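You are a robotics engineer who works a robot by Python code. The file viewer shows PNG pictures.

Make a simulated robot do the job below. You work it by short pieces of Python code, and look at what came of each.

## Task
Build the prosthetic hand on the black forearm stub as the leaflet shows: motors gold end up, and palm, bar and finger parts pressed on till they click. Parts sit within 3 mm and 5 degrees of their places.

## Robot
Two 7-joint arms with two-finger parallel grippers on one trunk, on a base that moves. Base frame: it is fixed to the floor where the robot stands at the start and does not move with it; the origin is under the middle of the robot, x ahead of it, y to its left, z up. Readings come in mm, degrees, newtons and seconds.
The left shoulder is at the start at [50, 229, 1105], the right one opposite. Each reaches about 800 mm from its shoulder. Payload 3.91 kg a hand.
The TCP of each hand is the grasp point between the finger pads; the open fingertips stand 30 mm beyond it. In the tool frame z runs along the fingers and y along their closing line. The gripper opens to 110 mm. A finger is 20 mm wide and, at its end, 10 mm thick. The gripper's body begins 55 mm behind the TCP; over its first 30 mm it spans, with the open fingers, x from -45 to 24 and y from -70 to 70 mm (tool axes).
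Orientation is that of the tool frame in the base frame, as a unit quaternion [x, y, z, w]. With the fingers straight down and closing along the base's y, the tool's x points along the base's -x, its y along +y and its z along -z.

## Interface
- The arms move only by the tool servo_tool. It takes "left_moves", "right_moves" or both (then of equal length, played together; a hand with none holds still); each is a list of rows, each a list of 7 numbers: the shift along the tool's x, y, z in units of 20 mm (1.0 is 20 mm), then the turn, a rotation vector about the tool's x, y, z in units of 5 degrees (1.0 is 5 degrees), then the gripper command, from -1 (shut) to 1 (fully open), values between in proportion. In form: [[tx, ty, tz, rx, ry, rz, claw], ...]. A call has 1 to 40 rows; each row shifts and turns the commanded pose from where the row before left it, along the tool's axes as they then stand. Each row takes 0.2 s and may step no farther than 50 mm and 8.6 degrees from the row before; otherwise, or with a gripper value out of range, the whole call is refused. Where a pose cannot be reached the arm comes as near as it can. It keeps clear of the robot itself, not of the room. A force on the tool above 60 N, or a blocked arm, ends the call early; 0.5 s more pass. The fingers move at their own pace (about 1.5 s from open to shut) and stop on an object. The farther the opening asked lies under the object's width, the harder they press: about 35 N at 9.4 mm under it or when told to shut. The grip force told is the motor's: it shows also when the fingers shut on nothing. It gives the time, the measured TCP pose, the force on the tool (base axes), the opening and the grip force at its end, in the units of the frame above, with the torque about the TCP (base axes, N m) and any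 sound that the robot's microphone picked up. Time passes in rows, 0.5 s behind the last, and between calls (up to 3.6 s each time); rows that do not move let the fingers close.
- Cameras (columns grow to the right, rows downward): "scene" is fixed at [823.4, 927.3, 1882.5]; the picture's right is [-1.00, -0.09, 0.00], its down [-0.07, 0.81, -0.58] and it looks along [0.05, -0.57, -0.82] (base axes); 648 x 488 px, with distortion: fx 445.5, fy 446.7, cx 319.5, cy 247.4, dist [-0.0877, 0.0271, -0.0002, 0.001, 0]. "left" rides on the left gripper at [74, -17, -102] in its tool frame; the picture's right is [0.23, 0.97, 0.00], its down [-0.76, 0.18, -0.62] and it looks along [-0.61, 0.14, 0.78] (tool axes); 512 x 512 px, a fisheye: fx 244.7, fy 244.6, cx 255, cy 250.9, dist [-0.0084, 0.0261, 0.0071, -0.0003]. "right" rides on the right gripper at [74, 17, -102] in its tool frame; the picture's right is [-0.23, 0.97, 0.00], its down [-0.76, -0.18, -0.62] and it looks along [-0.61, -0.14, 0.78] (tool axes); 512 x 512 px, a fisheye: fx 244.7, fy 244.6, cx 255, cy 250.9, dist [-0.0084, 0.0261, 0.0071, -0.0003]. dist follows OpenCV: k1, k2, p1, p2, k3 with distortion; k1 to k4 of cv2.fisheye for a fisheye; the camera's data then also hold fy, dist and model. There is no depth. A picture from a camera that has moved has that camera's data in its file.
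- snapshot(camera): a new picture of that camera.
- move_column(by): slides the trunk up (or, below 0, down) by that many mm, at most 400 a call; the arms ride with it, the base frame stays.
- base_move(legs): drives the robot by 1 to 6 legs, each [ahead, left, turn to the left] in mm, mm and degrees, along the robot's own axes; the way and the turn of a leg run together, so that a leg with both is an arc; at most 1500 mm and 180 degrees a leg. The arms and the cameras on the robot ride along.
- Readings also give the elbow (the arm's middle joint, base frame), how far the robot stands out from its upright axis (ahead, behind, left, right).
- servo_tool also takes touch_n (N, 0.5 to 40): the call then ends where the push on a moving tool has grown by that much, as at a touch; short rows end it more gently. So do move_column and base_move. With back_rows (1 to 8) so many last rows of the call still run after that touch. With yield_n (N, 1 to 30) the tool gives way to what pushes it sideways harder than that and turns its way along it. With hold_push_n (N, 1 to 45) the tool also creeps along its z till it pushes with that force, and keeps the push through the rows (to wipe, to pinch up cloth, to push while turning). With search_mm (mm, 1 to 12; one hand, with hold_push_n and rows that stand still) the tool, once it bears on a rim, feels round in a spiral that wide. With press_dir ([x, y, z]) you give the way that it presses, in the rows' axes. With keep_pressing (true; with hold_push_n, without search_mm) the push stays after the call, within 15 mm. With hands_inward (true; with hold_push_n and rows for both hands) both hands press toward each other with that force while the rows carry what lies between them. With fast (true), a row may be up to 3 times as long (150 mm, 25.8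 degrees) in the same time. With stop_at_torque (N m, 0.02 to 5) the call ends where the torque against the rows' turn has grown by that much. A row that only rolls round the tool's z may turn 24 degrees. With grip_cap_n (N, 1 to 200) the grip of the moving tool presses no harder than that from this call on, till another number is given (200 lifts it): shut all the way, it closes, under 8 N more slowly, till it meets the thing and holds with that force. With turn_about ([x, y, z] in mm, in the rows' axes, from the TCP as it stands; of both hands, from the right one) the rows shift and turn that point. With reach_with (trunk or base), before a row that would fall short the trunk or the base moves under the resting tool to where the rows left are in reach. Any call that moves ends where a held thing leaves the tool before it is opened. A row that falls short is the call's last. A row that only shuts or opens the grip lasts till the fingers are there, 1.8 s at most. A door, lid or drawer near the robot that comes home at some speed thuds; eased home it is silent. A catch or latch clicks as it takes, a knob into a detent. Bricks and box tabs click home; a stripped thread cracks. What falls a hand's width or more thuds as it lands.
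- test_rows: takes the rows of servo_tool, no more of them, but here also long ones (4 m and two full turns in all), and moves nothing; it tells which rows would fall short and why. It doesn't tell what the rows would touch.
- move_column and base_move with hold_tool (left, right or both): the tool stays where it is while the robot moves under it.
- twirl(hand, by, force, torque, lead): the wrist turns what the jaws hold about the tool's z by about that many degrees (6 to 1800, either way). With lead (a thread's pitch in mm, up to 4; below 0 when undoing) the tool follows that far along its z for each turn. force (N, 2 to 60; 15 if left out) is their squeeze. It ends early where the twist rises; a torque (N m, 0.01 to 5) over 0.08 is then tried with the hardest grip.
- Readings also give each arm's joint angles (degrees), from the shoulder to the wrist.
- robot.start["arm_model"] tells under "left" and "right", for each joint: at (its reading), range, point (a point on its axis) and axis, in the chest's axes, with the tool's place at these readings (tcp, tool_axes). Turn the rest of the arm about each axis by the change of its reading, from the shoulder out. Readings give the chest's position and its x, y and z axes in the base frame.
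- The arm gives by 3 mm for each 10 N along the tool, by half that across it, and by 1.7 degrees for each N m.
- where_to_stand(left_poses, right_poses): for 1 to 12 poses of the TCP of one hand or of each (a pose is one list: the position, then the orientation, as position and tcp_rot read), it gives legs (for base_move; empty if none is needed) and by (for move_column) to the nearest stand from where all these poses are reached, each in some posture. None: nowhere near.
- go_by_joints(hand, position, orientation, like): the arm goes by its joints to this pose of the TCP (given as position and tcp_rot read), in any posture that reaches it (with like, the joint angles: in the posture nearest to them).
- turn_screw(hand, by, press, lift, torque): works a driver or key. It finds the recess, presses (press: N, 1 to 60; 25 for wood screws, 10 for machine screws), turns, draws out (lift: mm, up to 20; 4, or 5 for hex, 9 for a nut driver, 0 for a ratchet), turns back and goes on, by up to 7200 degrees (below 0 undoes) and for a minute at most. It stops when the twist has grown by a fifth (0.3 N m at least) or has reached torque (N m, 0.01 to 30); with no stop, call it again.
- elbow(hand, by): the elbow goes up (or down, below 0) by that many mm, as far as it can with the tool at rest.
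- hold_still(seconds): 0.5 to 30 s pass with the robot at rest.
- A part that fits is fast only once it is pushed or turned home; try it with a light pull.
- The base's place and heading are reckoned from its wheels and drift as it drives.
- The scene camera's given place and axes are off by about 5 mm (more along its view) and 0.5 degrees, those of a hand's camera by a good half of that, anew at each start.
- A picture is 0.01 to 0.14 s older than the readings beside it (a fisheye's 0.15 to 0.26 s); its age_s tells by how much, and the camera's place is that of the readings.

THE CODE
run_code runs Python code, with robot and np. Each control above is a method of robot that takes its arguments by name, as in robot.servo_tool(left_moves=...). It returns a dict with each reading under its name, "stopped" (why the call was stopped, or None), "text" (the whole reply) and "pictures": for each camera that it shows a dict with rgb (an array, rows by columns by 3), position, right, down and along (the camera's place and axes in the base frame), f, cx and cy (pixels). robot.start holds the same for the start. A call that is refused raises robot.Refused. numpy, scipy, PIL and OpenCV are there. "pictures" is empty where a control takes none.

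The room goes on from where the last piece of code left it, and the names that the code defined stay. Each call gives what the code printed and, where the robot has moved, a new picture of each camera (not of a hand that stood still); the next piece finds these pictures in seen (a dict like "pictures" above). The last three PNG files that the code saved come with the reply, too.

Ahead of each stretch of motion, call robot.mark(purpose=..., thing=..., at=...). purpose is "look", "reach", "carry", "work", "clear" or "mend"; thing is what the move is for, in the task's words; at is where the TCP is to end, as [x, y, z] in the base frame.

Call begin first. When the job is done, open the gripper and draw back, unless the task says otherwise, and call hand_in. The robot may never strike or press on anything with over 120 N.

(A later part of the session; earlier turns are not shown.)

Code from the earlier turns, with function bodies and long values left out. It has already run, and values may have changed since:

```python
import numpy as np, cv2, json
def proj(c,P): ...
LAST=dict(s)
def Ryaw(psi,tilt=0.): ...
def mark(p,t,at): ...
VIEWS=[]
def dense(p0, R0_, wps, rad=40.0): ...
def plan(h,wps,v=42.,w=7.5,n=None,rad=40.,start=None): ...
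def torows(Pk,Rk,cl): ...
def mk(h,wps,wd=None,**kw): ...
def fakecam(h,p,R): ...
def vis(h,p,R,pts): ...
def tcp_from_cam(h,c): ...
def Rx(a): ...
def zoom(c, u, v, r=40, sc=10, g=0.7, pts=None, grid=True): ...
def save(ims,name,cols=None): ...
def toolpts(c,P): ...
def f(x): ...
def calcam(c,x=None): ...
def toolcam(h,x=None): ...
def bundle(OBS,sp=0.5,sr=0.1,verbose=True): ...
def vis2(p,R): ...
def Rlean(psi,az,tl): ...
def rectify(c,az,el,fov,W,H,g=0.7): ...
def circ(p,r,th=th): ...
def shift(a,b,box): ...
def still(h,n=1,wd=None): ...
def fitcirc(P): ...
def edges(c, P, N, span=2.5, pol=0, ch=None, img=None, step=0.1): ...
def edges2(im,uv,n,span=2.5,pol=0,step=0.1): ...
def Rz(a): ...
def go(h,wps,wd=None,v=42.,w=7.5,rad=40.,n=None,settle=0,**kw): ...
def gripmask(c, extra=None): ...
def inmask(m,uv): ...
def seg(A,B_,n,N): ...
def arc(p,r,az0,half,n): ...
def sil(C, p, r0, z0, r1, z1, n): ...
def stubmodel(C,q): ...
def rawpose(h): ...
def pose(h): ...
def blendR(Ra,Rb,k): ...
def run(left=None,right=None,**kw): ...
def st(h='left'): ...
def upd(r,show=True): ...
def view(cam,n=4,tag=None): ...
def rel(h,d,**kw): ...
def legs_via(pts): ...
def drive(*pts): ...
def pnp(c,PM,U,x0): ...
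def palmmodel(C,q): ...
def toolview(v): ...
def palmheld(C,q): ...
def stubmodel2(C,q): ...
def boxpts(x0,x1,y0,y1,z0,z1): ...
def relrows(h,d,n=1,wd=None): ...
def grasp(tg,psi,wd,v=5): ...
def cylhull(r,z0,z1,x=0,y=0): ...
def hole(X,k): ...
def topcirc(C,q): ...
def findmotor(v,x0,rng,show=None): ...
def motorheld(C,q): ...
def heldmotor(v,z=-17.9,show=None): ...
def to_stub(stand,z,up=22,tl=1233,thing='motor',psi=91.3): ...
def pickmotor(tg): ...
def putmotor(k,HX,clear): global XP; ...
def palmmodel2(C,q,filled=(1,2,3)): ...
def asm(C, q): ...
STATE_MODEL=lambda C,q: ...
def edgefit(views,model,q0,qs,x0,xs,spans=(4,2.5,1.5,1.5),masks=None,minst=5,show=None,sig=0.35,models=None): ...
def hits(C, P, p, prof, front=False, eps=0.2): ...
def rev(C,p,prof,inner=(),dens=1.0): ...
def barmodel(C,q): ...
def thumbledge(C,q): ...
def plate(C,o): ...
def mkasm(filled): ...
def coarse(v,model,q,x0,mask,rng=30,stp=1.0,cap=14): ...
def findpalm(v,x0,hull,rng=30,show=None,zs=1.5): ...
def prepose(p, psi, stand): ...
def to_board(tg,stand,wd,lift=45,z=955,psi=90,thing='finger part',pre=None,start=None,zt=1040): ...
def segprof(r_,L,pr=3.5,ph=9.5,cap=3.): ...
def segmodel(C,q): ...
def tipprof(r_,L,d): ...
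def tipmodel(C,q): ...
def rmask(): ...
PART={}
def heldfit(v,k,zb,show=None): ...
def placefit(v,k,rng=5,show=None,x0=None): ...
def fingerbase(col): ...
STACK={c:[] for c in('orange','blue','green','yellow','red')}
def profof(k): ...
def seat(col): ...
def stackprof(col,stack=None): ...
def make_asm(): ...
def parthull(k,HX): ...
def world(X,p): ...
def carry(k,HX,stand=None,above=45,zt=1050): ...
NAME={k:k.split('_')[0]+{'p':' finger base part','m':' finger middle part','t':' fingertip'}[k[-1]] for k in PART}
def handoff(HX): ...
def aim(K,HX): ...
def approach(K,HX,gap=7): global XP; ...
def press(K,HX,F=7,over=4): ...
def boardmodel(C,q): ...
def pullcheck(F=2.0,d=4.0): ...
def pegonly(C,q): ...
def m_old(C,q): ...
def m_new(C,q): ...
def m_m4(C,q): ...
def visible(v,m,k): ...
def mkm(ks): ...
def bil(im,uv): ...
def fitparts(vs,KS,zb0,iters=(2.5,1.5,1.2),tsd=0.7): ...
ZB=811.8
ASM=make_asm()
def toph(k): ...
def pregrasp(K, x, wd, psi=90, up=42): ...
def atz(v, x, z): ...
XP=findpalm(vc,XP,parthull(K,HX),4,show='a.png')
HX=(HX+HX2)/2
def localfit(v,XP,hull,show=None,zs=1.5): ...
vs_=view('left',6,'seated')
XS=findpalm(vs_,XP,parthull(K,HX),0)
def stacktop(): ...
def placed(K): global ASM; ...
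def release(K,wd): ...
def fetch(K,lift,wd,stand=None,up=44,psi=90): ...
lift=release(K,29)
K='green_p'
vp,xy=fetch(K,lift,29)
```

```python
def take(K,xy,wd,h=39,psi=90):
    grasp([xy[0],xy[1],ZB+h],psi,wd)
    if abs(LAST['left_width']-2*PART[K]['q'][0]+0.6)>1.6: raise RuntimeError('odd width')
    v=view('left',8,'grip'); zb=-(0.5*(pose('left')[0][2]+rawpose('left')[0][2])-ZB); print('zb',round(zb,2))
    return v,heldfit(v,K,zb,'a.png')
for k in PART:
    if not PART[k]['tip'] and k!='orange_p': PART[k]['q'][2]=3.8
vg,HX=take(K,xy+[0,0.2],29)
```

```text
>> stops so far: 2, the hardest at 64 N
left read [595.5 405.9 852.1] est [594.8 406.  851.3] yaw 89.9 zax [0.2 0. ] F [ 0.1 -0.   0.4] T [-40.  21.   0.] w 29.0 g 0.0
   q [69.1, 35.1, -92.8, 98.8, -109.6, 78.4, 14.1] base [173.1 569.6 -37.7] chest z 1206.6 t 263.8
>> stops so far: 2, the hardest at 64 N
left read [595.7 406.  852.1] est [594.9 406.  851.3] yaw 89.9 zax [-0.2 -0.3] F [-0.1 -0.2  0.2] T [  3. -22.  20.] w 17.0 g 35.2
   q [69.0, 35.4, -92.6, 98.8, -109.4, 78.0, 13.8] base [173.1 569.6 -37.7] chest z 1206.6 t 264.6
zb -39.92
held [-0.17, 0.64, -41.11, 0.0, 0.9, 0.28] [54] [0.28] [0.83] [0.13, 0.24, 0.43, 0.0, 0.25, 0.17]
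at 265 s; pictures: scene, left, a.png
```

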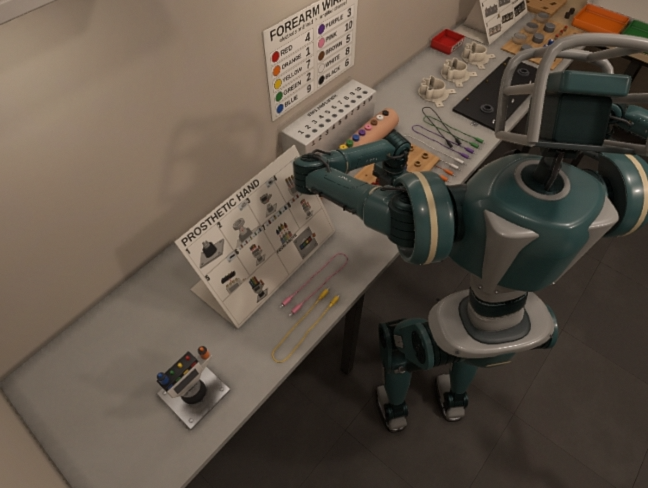

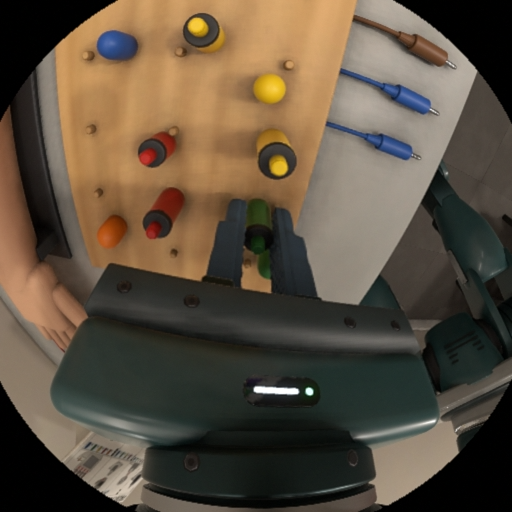

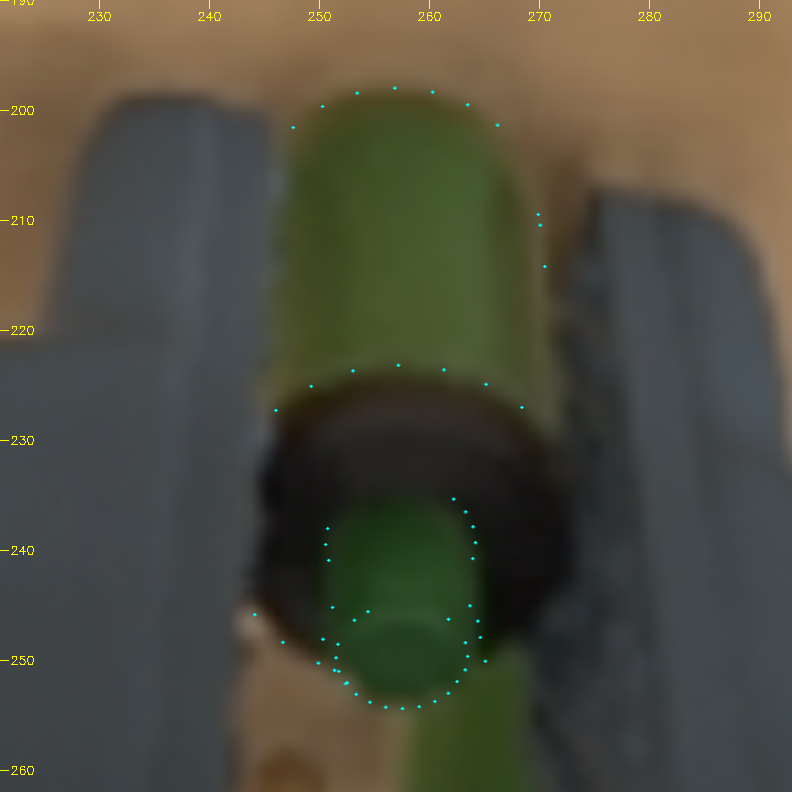

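```python
def heldfit(v,k,zb,show=None,zs=0.2):
    P=PART[k]; ct=toolcam('left'); w=v['w']
    m=np.ones((512,512),np.uint8)
    for sg in(-1,1):
        B_=np.array([[x,sg*(w/2+y),z] for x in(-10.5,10.5) for y in(0.8,12) for z in(30.5,-70)])
        cv2.fillConvexPoly(m,cv2.convexHull(np.round(proj(ct,B_)).astype(np.int32)),0)
    q,X,info=edgefit([toolview(v)],P['mod'],P['q'],[1e-3,0.4]+[1e-3]*(len(P['q'])-2),[[0,0,zb,0,0,0]],[.4,2,zs,.01,.5,.3],masks=[m>0],spans=(3,1.5,1.5),show=show)
    print('held',np.round(X[0],2).tolist(),'L',round(q[1],2),info['n'],info['med'],info['inl'],np.round(info['sd'][-6:],2).tolist()); return X[0]
HX=heldfit(vg,K,-40.0)
vc=carry(K,HX,above=40,zt=1060)
XP=findpalm(vc,XP,parthull(K,HX),4,show='a.png'); XL=localfit(vc,XP,parthull(K,HX))
HX2=heldfit(vc,K,HX[2])
```

```text
held [-0.07, 0.21, -40.14, 0.0, 0.65, 0.22] L 34.79 [55] [0.35] [0.76] [0.12, 0.15, 0.19, 0.0, 0.32, 0.18]
>> stops so far: 2, the hardest at 64 N
left read [ 563.9 1220.9 1043. ] est [ 564.9 1220.5 1044.2] yaw 92.5 zax [0.1 0.1] F [0.5 0.5 0.6] T [-14.   2. -10.] w 17.0 g 34.9
   q [89.1, 135.1, -85.2, 61.2, -91.6, 94.0, -123.5] base [173.1 569.6 -37.7] chest z 1207.2 t 270.5
palm [565.48, 1210.43, 937.86, 2.23, 0.08, -0.03] (8.7, 3.2) [378] [0.28] [0.91] [0.03, 0.04, 0.19, 0.04]
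local [565.54, 1210.25, 938.44, 2.23, 0.01, -0.05] [179] [0.23] [0.97] [0.06, 0.11, 0.34, 0.1]
held [0.27, -0.03, -40.26, 0.0, 0.34, -0.05] L 35.11 [64] [0.34] [0.8] [0.1, 0.15, 0.19, 0.0, 0.31, 0.15]
at 271 s; pictures: scene, left, a.png
```

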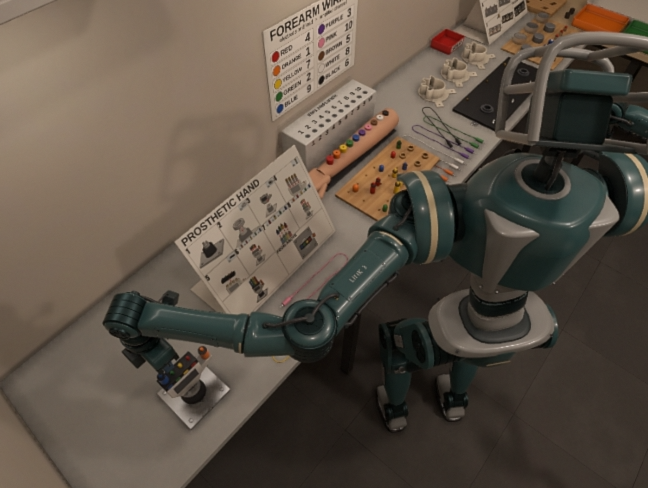

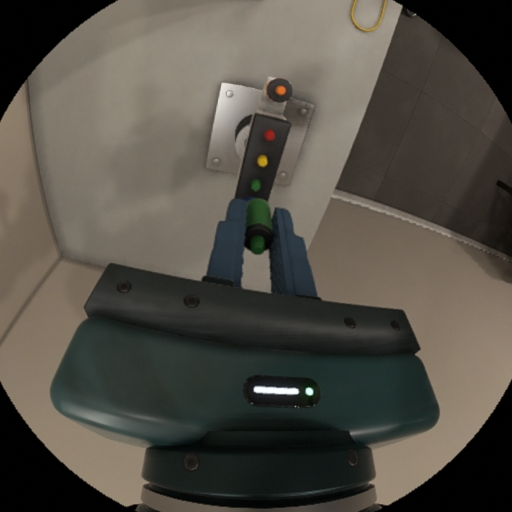

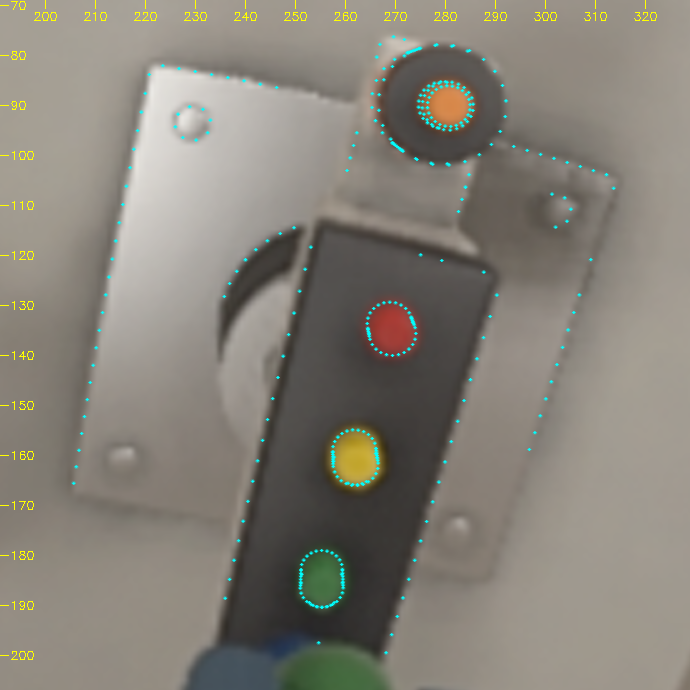

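```python
HX=(HX+HX2)/2
def slide(v,X,col,dz):
    s_=world(X,seat(col))+[0,0,5]; C=calcam(v)['position']; X=X.copy(); X[:3]+=(s_-C)*dz/(s_[2]-C[2]); return X
def approach(K,HX,gap=7,bias=0.7):
    global XP,XG,XL
    col=K.split('_')[0]; tg=aim(K,HX)+[0,0,9.5+gap]; Rt=Ryaw(90+XP[3]); p,R=pose('left')
    go('left',[(tg+[0,0,min(14,0.6*(p[2]-tg[2]))],Rt),(tg,Rt)],v=10,rad=8,settle=2)
    if LAST['stopped']: raise RuntimeError('stopped')
    v=view('left',8,'pre'); XG=findpalm(v,XP,parthull(K,HX),3,show='a.png'); XL=localfit(v,XG,parthull(K,HX))
    XP=slide(v,XL,col,bias); X2=slide(v,XG,col,XP[2]-XG[2]); print('seat local/global',world(XP,seat(col)),world(X2,seat(col)))
    XP[:2]+=0.4*(world(X2,seat(col))-world(XP,seat(col)))[:2]
    d=aim(K,HX)-pose('left')[0]; print('corr',d); return v,d
va,d=approach(K,HX)
```

```text
>> stops so far: 2, the hardest at 64 N
left read [ 566.6 1220.8 1012.2] est [ 566.1 1221.1 1012.4] yaw 92.5 zax [-0.1  0.1] F [ 0.1  0.2 -0.5] T [-15.  38. -20.] w 17.0 g 35.2
   q [92.1, 135.3, -90.0, 61.6, -92.1, 90.6, -123.2] base [173.1 569.6 -37.7] chest z 1207.2 t 272.0
palm [565.65, 1211.22, 936.87, 2.22, -0.08, 0.08] (7.8, 0) [334] [0.29] [0.87] [0.04, 0.03, 0.16, 0.05]
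local [565.67, 1211.07, 937.44, 2.53, -0.04, -0.05] [132] [0.3] [0.87] [0.08, 0.11, 0.33, 0.15]
seat local/global [ 566.  1221.7  956. ] [ 566.2 1221.6  956. ]
corr [  0.    0.5 -16.1]
at 272 s; pictures: scene, left, a.png
```

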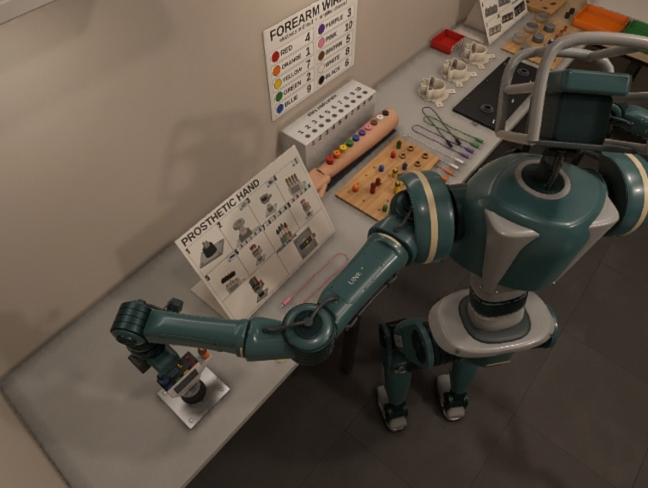

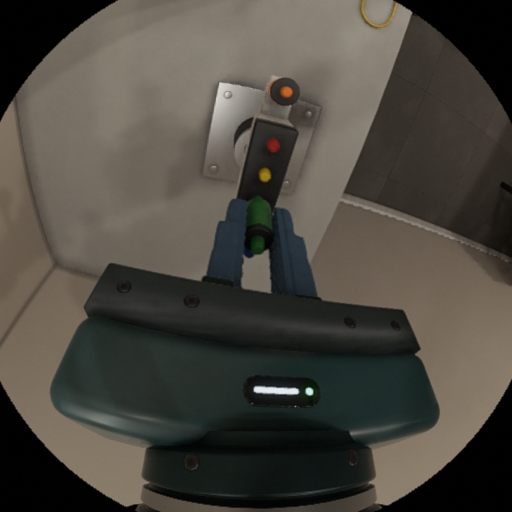

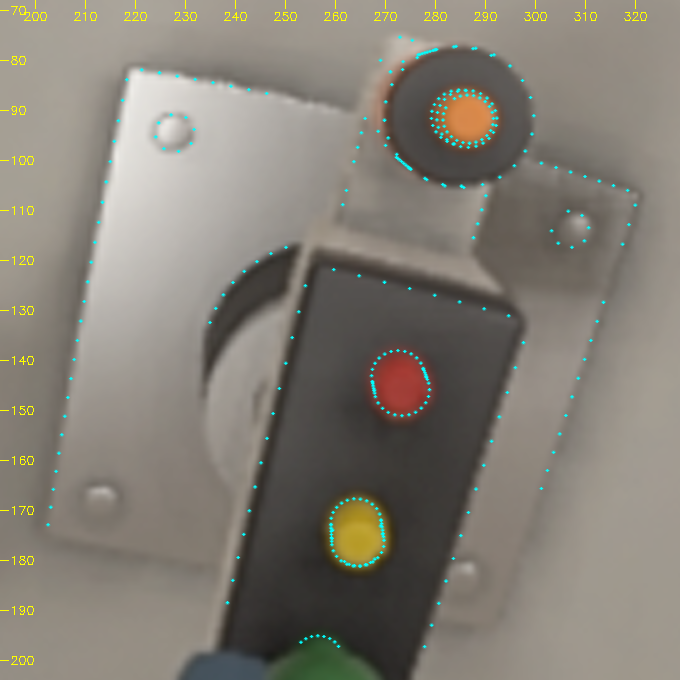

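```python
ok=press(K,HX); print('snap',ok)
if ok: held=pullcheck()
```

```text
>> heard: snap | stops so far: 2, the hardest at 64 N | stopped in row 9 (left hand): the force on the tool changed by as much as was asked; the commanded pose now lies on the row's line, as far along as the tool got
left read [ 566.2 1220.1  997.9] est [ 566.2 1220.1  997.9] yaw 92.4 zax [ 0.  -0.3] F [ 1.7 -1.5  3. ] T [-57. -41.  20.] w 17.0 g 35.0
   q [93.5, 135.0, -92.4, 60.7, -91.9, 89.1, -123.8] base [173.1 569.6 -37.8] chest z 1207.2 t 274.3
height over seat 1.7
snap True
>> stops so far: 2, the hardest at 64 N | stopped in row 5 (left hand): the force on the tool changed by as much as was asked; the commanded pose now lies on the row's line, as far along as the tool got
pull: F before [ 1.7 -1.5  3. ] after [ 0.  -4.  -0.3] dz read 0.0 holds
at 276 s; pictures: scene, left
```

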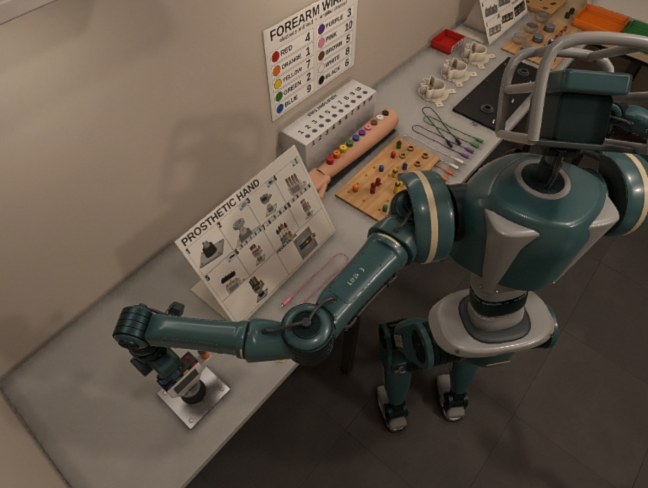

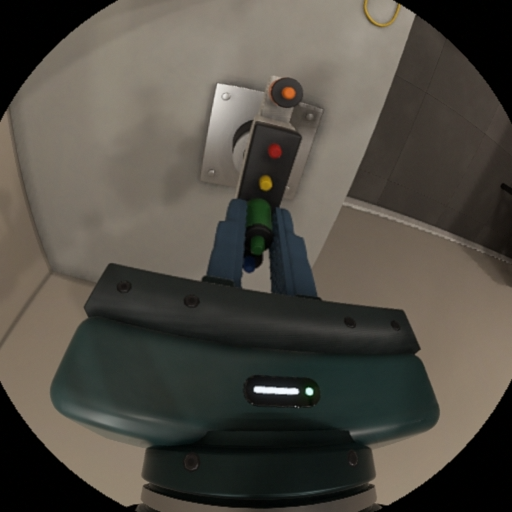

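```python
PART[K]['q'][1]=35.1
placed(K); lift=release(K,29); K='yellow_p'
vp,xy=fetch(K,lift,29)
```

```text
>> stops so far: 2, the hardest at 64 N
open 29.2 lift 40.7
rows 31
>> stops so far: 2, the hardest at 64 N
left read [596.3 361.1 902.5] est [596.8 360.5 902.9] yaw 89.9 zax [ 0.3 -0. ] F [ 0.9  0.9 -1.1] T [-10. -20.  20.] w 29.2 g 0.0
   q [75.4, 28.8, -90.8, 93.8, -103.6, 83.2, 13.9] base [173.1 569.6 -37.7] chest z 1204.1 t 283.1
yellow_p [597.41, 356.89, 812.79] (10.9, 5.2) [99] [0.28] [0.84]
part [597.3 357.2] off [ 0.5 -3.3]
at 283 s; pictures: scene, left, a.png
```

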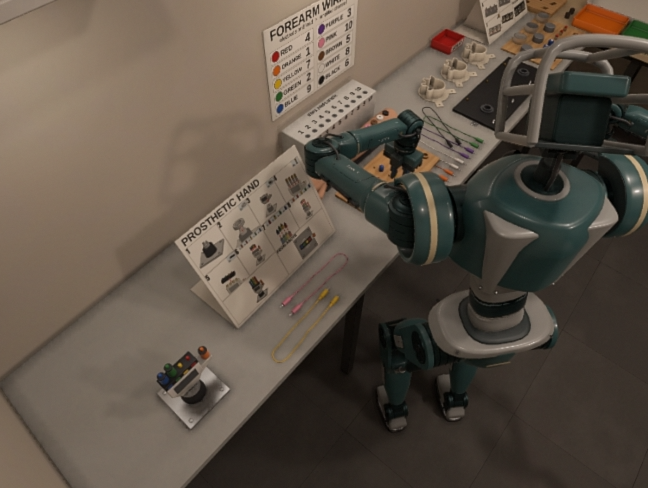

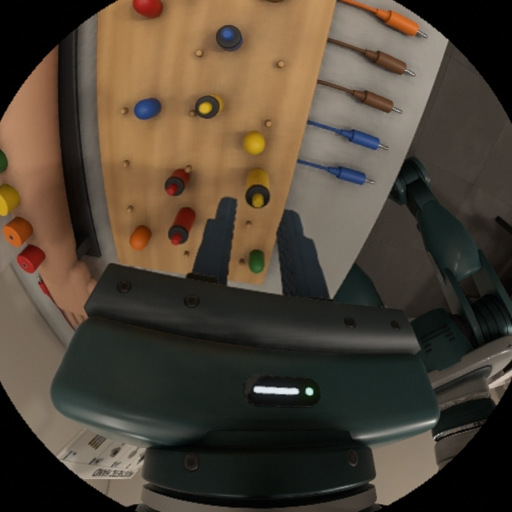

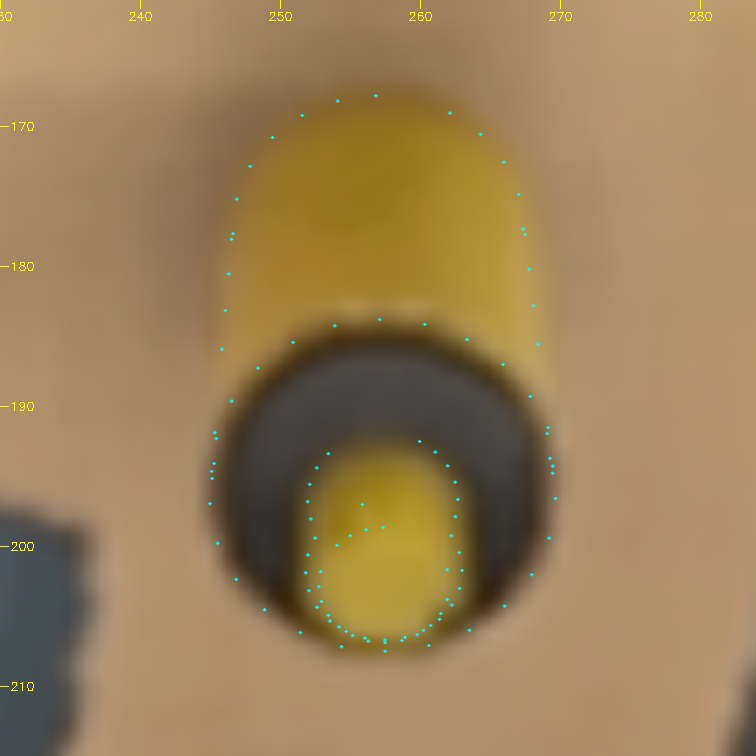

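```python
vg,HX=take(K,xy,29)
```

```text
>> stops so far: 2, the hardest at 64 N
left read [597.9 358.1 852.3] est [597.5 357.5 851.3] yaw 89.9 zax [ 0.3 -0.2] F [-0.1 -0.3 -1.1] T [-38. -15. -10.] w 29.2 g 0.1
   q [70.8, 26.6, -93.1, 88.7, -107.5, 78.2, 12.5] base [173.1 569.6 -37.7] chest z 1204.1 t 286.1
>> stops so far: 2, the hardest at 64 N
left read [598.  358.4 852.3] est [597.6 357.6 851.4] yaw 90.0 zax [ 0.  -0.4] F [ 0.   0.  -0.4] T [-38. -15.  40.] w 17.4 g 34.9
   q [70.7, 26.9, -92.9, 88.8, -107.3, 77.8, 12.2] base [173.1 569.6 -37.7] chest z 1204.1 t 286.9
zb -40.06
held [-0.22, 0.5, -40.07, 0.0, -0.58, 0.16] L 38.1 [70] [0.48] [0.69] [0.12, 0.16, 0.19, 0.0, 0.32, 0.16]
at 287 s; pictures: scene, left, a.png
```

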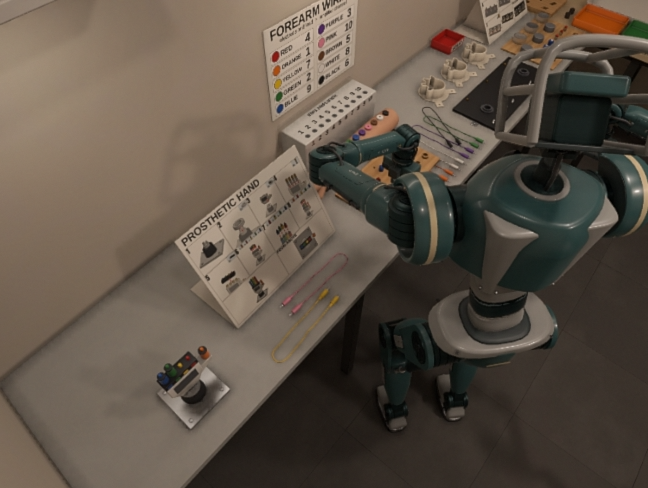

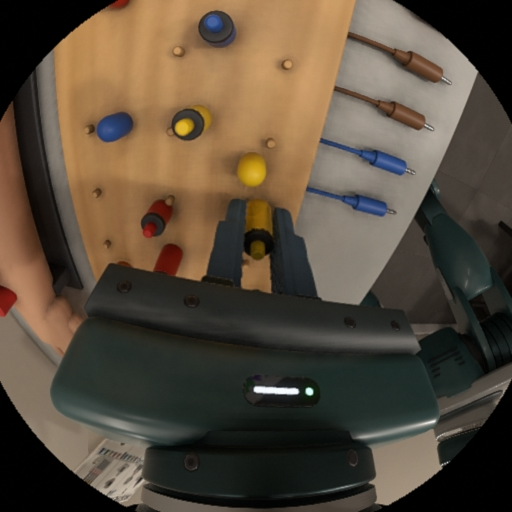

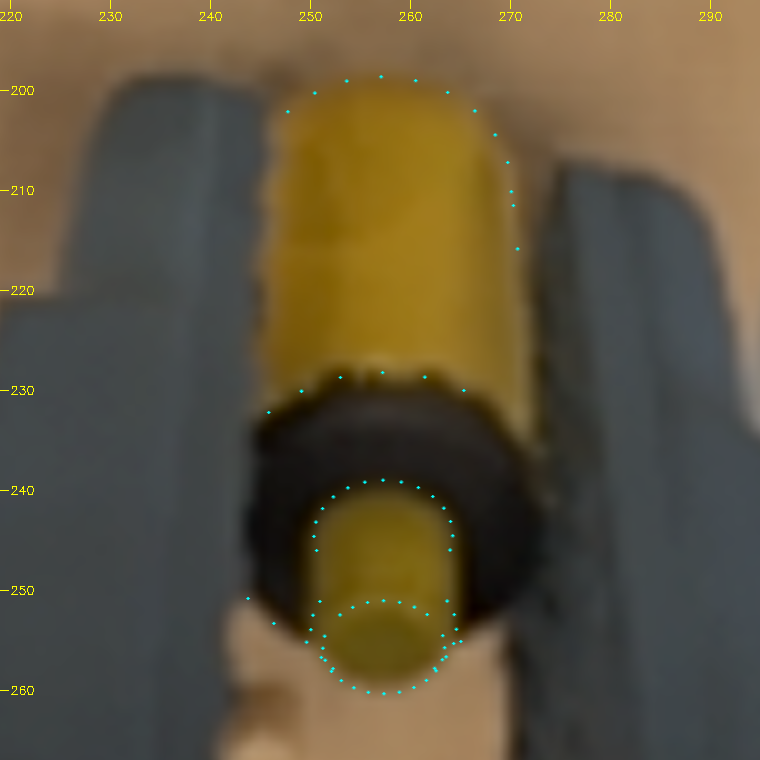

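```python
PART[K]['q'][:2]=8.9,38.2
HX=heldfit(vg,K,-40.0)
def bring(K,HX,stand=None,above=40,rng=4):
    global XP
    zt=max(1050,stacktop()+12-HX[2]) 
    vc=carry(K,HX,stand=stand,above=above,zt=zt)
    if LAST['stopped']: raise RuntimeError('stopped')
    X=findpalm(vc,XP,parthull(K,HX),rng,show='b.png'); H2=heldfit(vc,K,HX[2])
    if np.linalg.norm(X[:2]-XP[:2])>rng+1 or np.linalg.norm(H2[:2]-HX[:2])>1.2: raise RuntimeError('look first')
    XP=X; return vc,(HX+H2)/2
vc,HX=bring(K,HX)
va,d=approach(K,HX)
```

```text
held [-0.18, 0.58, -40.05, 0.0, -0.31, 0.17] L 38.15 [70] [0.42] [0.71] [0.11, 0.15, 0.19, 0.0, 0.31, 0.15]
>> stops so far: 2, the hardest at 64 N
left read [ 566.  1199.7 1044.8] est [ 566.6 1199.7 1045.3] yaw 92.3 zax [-0.3  0.2] F [ 0.3 -0.8 -0.3] T [ 27.  31. -30.] w 17.4 g 34.9
   q [87.3, 137.6, -85.1, 68.1, -89.5, 93.8, -119.1] base [173.1 569.6 -37.7] chest z 1204.2 t 293.0
palm [566.7, 1209.95, 937.21, 2.54, 0.13, -0.1] (7.2, 2.1) [342] [0.29] [0.87] [0.05, 0.06, 0.24, 0.06]
held [0.11, 0.49, -40.1, 0.0, -0.31, -0.19] L 38.38 [69] [0.42] [0.68] [0.11, 0.15, 0.19, 0.0, 0.31, 0.15]
>> stops so far: 2, the hardest at 64 N
left read [ 566.3 1200.  1012.7] est [ 567.3 1198.9 1012. ] yaw 92.3 zax [-0.3 -0. ] F [ 1.  -0.7 -0.1] T [ -8.  -6. -10.] w 17.4 g 35.0
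   q [91.6, 137.7, -90.0, 68.8, -91.7, 90.8, -118.6] base [173.1 569.6 -37.7] chest z 1205.7 t 294.5
palm [565.71, 1210.23, 936.25, 2.62, -0.02, -0.09] (6.3, 0) [293] [0.3] [0.87] [0.05, 0.05, 0.22, 0.05]
local [565.83, 1209.86, 937.23, 3.04, 0.02, 0.0] [89] [0.24] [0.85] [0.1, 0.17, 0.44, 0.11]
seat local/global [ 567.1 1198.5  955.8] [ 567.  1198.4  955.8]
corr [ -0.1  -1.  -16.1]
at 295 s; pictures: scene, left, b.png, a.png
```

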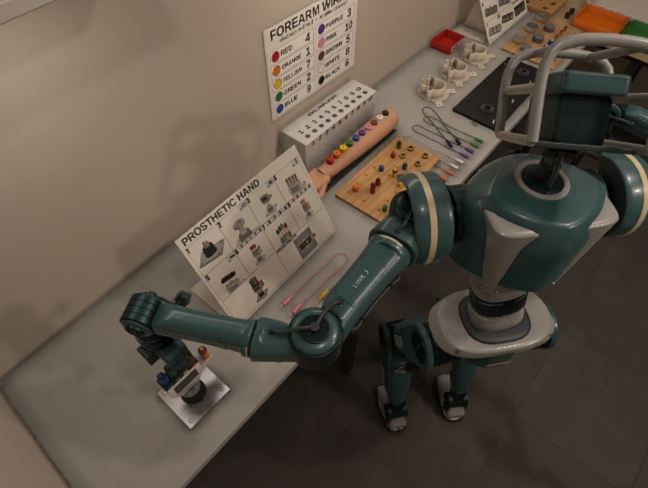

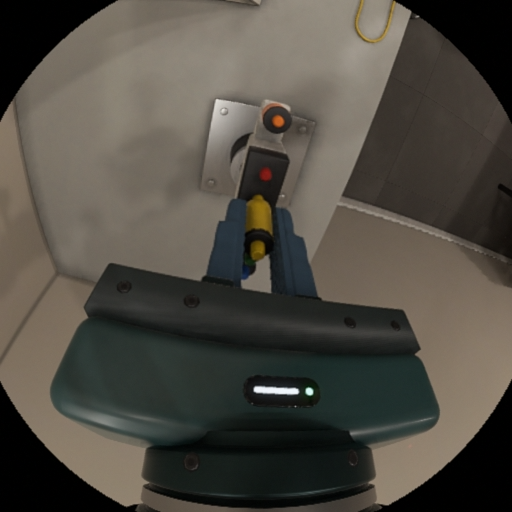

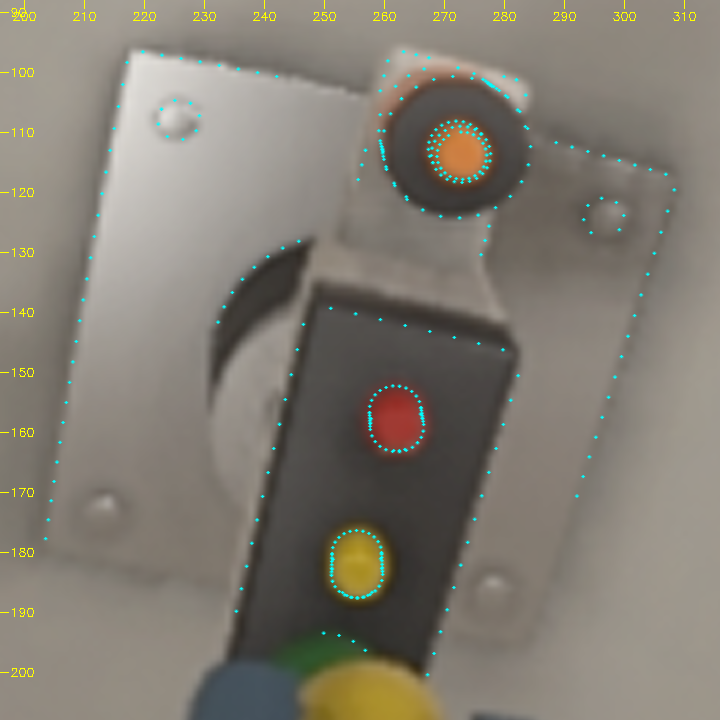

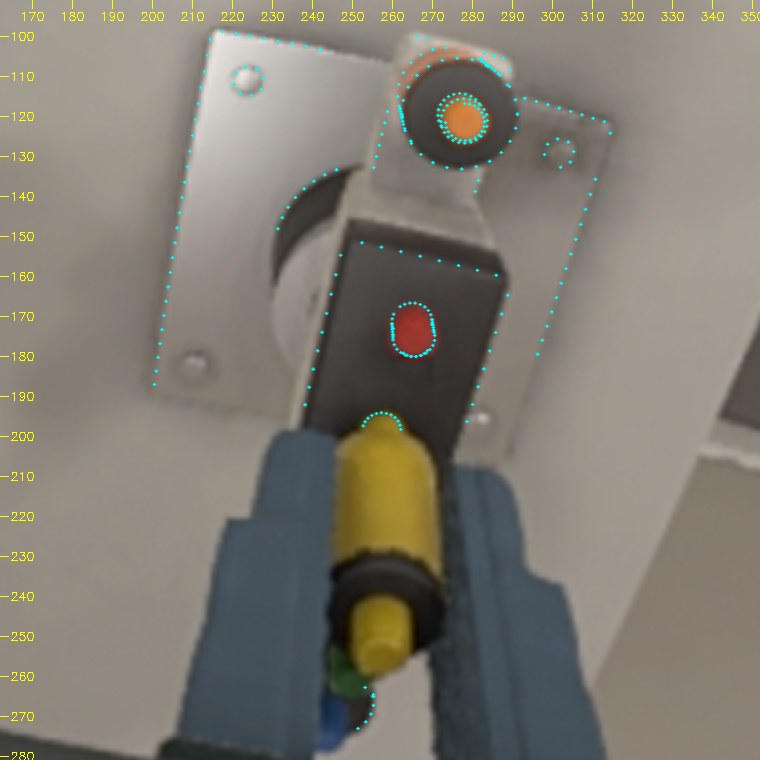

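```python
ok=press(K,HX); print('snap',ok)
if ok: held=pullcheck()
```

```text
>> heard: snap | stops so far: 2, the hardest at 64 N | stopped in row 9 (left hand): the force on the tool changed by as much as was asked; the commanded pose now lies on the row's line, as far along as the tool got
left read [ 567.6 1198.5  998. ] est [ 567.6 1198.5  998. ] yaw 92.5 zax [-0.1 -0.2] F [0.8 0.4 0.5] T [-21. -40.  10.] w 17.4 g 35.5
   q [92.8, 137.8, -92.4, 68.9, -91.8, 89.0, -118.5] base [173.1 569.6 -37.7] chest z 1205.6 t 296.9
height over seat 2.1
snap True
>> stops so far: 2, the hardest at 64 N | stopped in row 6 (left hand): the force on the tool changed by as much as was asked; the commanded pose now lies on the row's line, as far along as the tool got
pull: F before [0.8 0.4 0.5] after [-0.4 -0.3  0.1] dz read 0.0 holds
at 299 s; pictures: scene, left
```

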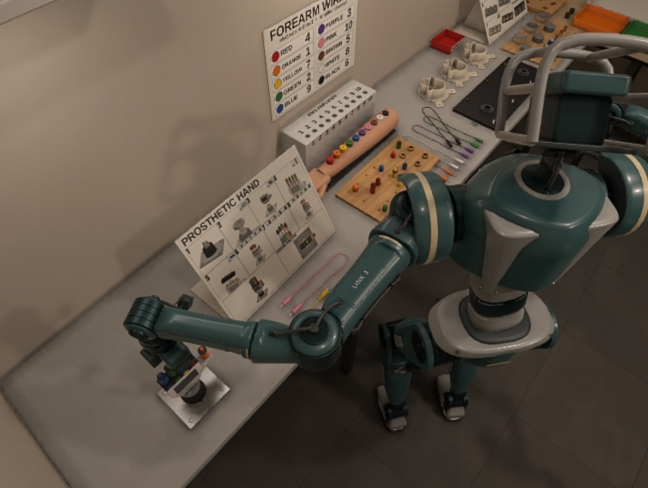

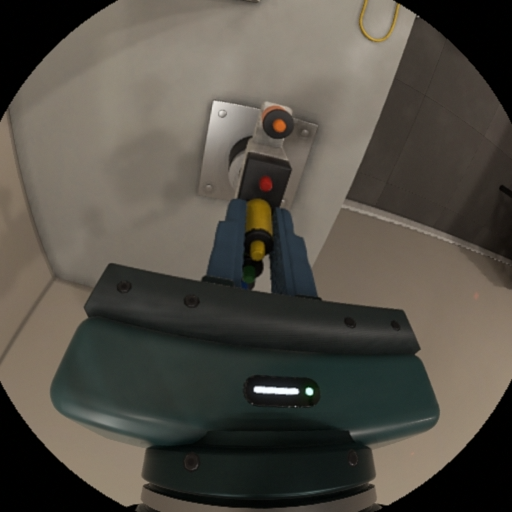

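```python
placed(K); lift=release(K,29); K='red_p'
vp,xy=fetch(K,lift,29)
```

```text
>> stops so far: 2, the hardest at 64 N
open 29.1 lift 43.5
rows 29
>> stops so far: 2, the hardest at 64 N
left read [656.8 409.1 898.4] est [655.7 409.7 899.6] yaw 90.2 zax [-0.   0.2] F [-0.2  1.   0. ] T [  8.   6. -10.] w 29.1 g 0.1
   q [74.7, 38.2, -89.4, 93.0, -102.6, 81.9, 3.8] base [173.1 569.6 -37.7] chest z 1204.0 t 305.0
red_p [653.5, 410.48, 811.99] (10.3, 5.1) [98] [0.21] [0.86]
part [653.5 410.4] off [-2.2  0.8]
at 305 s; pictures: scene, left, a.png
```

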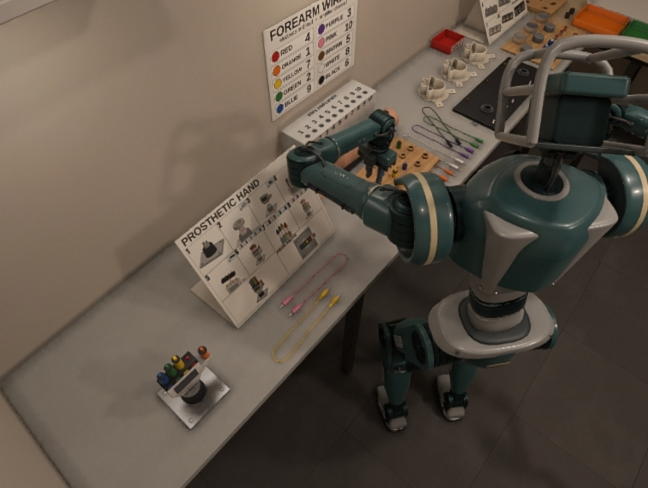

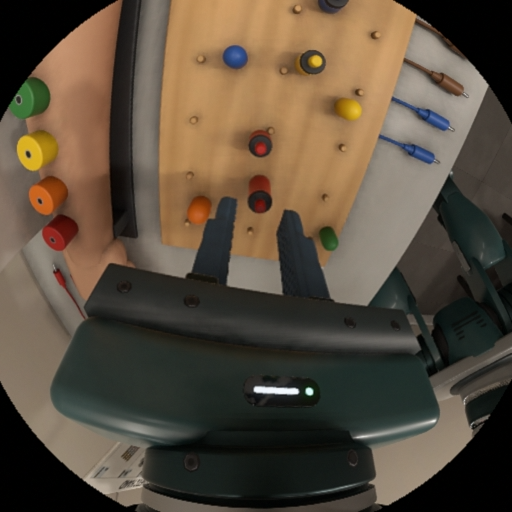

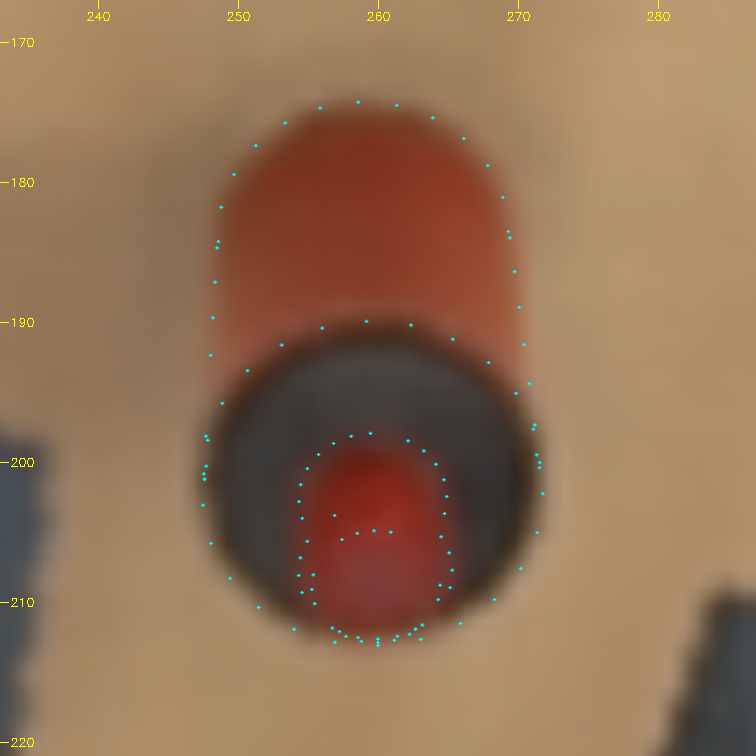

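```python
vg,HX=take(K,xy,29)
```

```text
>> stops so far: 2, the hardest at 64 N
left read [655.5 411.5 850.9] est [654.2 410.8 850.8] yaw 90.2 zax [-0.   0.2] F [-0.8  0.1 -0.6] T [-20.  10.  20.] w 29.1 g 0.2
   q [70.2, 37.0, -91.3, 89.9, -106.1, 77.0, 3.1] base [173.1 569.6 -37.7] chest z 1204.0 t 307.7
>> stops so far: 2, the hardest at 64 N
left read [655.5 411.5 850.9] est [654.3 410.9 850.8] yaw 90.2 zax [-0.   0.2] F [0.3 0.1 0.8] T [ 0.  0. 10.] w 17.0 g 34.8
   q [70.2, 37.1, -91.3, 89.9, -106.1, 77.0, 3.1] base [173.1 569.6 -37.7] chest z 1204.0 t 308.5
zb -39.07
held [0.11, -2.17, -39.12, 0.0, -0.19, -0.31] L 34.83 [56] [0.4] [0.73] [0.11, 0.14, 0.2, 0.0, 0.33, 0.17]
at 309 s; pictures: scene, left, a.png
```

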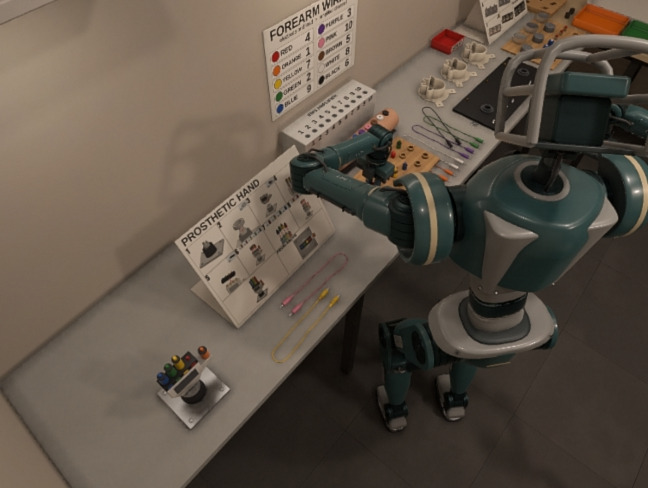

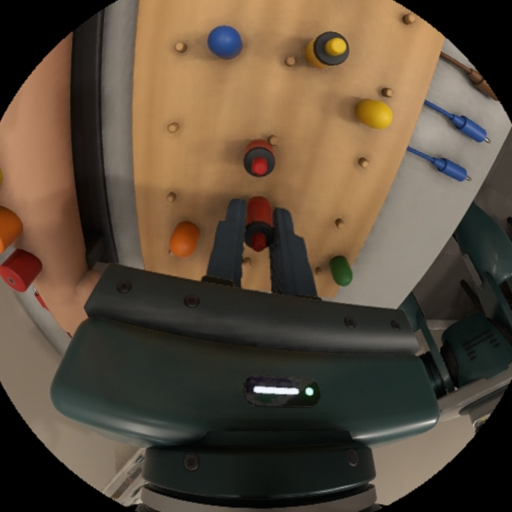

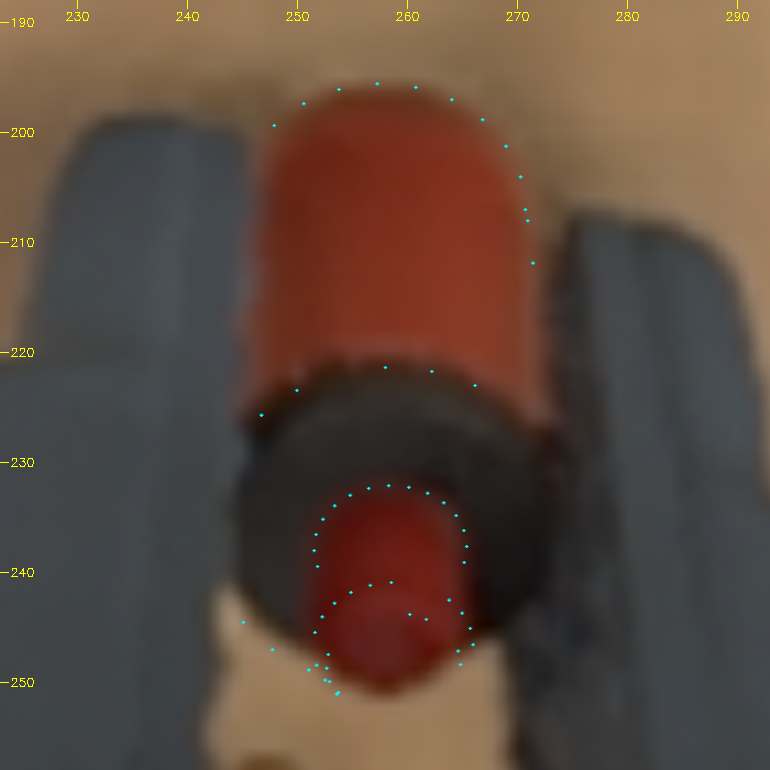

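```python
vc,HX=bring(K,HX)
va,d=approach(K,HX,bias=1.0)
```

```text
>> stops so far: 2, the hardest at 64 N
left read [ 568.2 1175.2 1042.9] est [ 568.1 1176.  1043.9] yaw 92.7 zax [-0.2 -0.2] F [0.6 0.4 0. ] T [28. -5. 10.] w 17.0 g 34.8
   q [86.9, 140.2, -85.2, 75.9, -88.4, 93.5, -113.3] base [173.1 569.6 -37.7] chest z 1201.0 t 314.3
palm [566.88, 1210.57, 937.88, 2.51, 0.03, 0.02] (5.1, 2.4) [260] [0.3] [0.85] [0.08, 0.09, 0.36, 0.07]
held [-0.14, -0.66, -39.1, 0.0, -0.06, 0.42] L 34.94 [36] [0.46] [0.67] [0.11, 0.21, 0.2, 0.0, 0.35, 0.18]
Traceback (most recent call last):
  File "code129", line 2, in <module>
    vc,HX=bring(K,HX)
          ~~~~~^^^^^^
  File "code125", line 10, in bring
    if np.linalg.norm(X[:2]-XP[:2])>rng+1 or np.linalg.norm(H2[:2]-HX[:2])>1.2: raise RuntimeError('look first')
                                                                                ^^^^^^^^^^^^^^^^^^^^^^^^^^^^^^^^
RuntimeError: look first
at 314 s; pictures: scene, left, b.png
```

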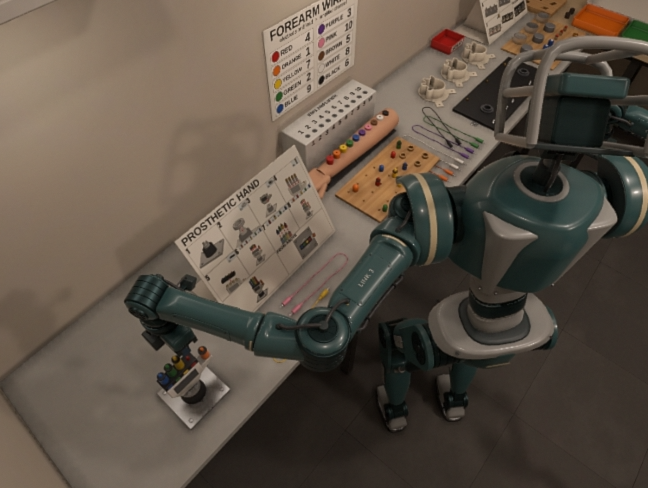

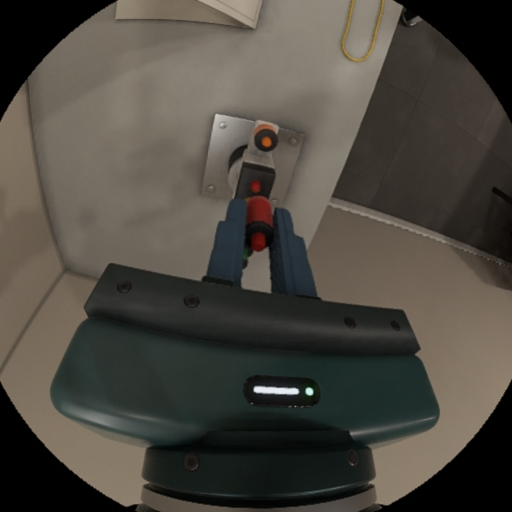

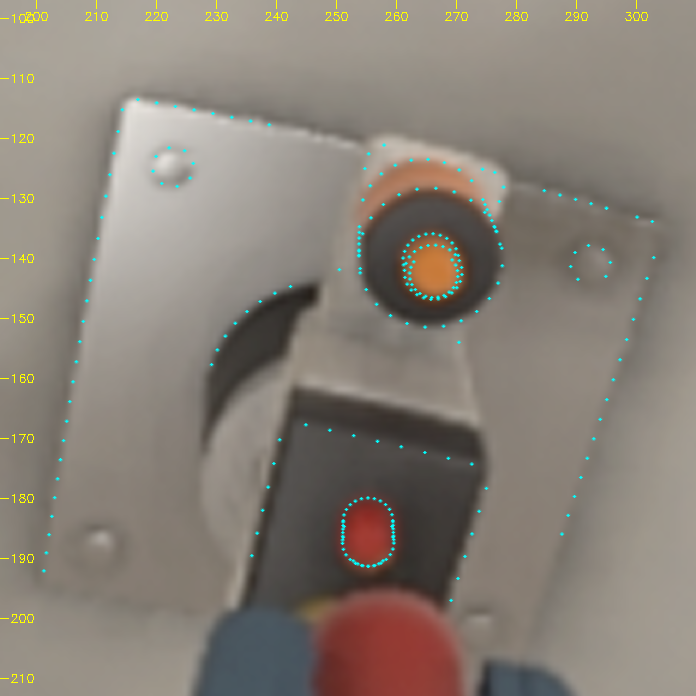

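```python
def heldfit(v,k,zb,show=None,zs=0.2,l0=None):
    P=PART[k]; ct=toolcam('left'); w=v['w']
    m=np.ones((512,512),np.uint8)
    for sg in(-1,1):
        B_=np.array([[x,sg*(w/2+y),z] for x in(-10.5,10.5) for y in(0.8,12) for z in(30.5,-70)])
        cv2.fillConvexPoly(m,cv2.convexHull(np.round(proj(ct,B_)).astype(np.int32)),0)
    best=None
    for l in ([-2,0,2] if l0 is None else [l0]):
        q,X,info=edgefit([toolview(v)],P['mod'],P['q'],[1e-3,0.4]+[1e-3]*(len(P['q'])-2),[[0,l,zb,0,0,0]],[.4,2,zs,.01,.5,.3],masks=[m>0],spans=(2,1.5,1.5))
        s_=info['n'][0]*info['inl'][0]
        if best is None or s_>best[0]: best=(s_,X[0][1])
    q,X,info=edgefit([toolview(v)],P['mod'],P['q'],[1e-3,0.4]+[1e-3]*(len(P['q'])-2),[[0,best[1],zb,0,0,0]],[.4,2,zs,.01,.5,.3],masks=[m>0],spans=(1.5,1.5),show=show)
    print('held',np.round(X[0],2).tolist(),'L',round(q[1],2),info['n'],info['med'],info['inl'],np.round(info['sd'][-6:],2).tolist()); return X[0]
vc=VIEWS[-1] if isinstance(VIEWS,list) else None
print(type(VIEWS),vc['tcp'])
H1=heldfit(vg,K,-39.07,'a.png'); H2=heldfit(vc,K,-39.07,'b.png')
```

```text
<class 'list'> [ 568.1 1176.  1043.9]
held [0.18, -2.2, -39.13, 0.0, -0.15, -0.25] L 34.69 [59] [0.42] [0.64] [0.11, 0.14, 0.2, 0.0, 0.33, 0.17]
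held [0.41, -2.43, -39.09, 0.0, -0.34, 0.03] L 34.82 [60] [0.3] [0.73] [0.1, 0.15, 0.19, 0.0, 0.32, 0.16]
at 314 s; pictures: a.png, b.png
```

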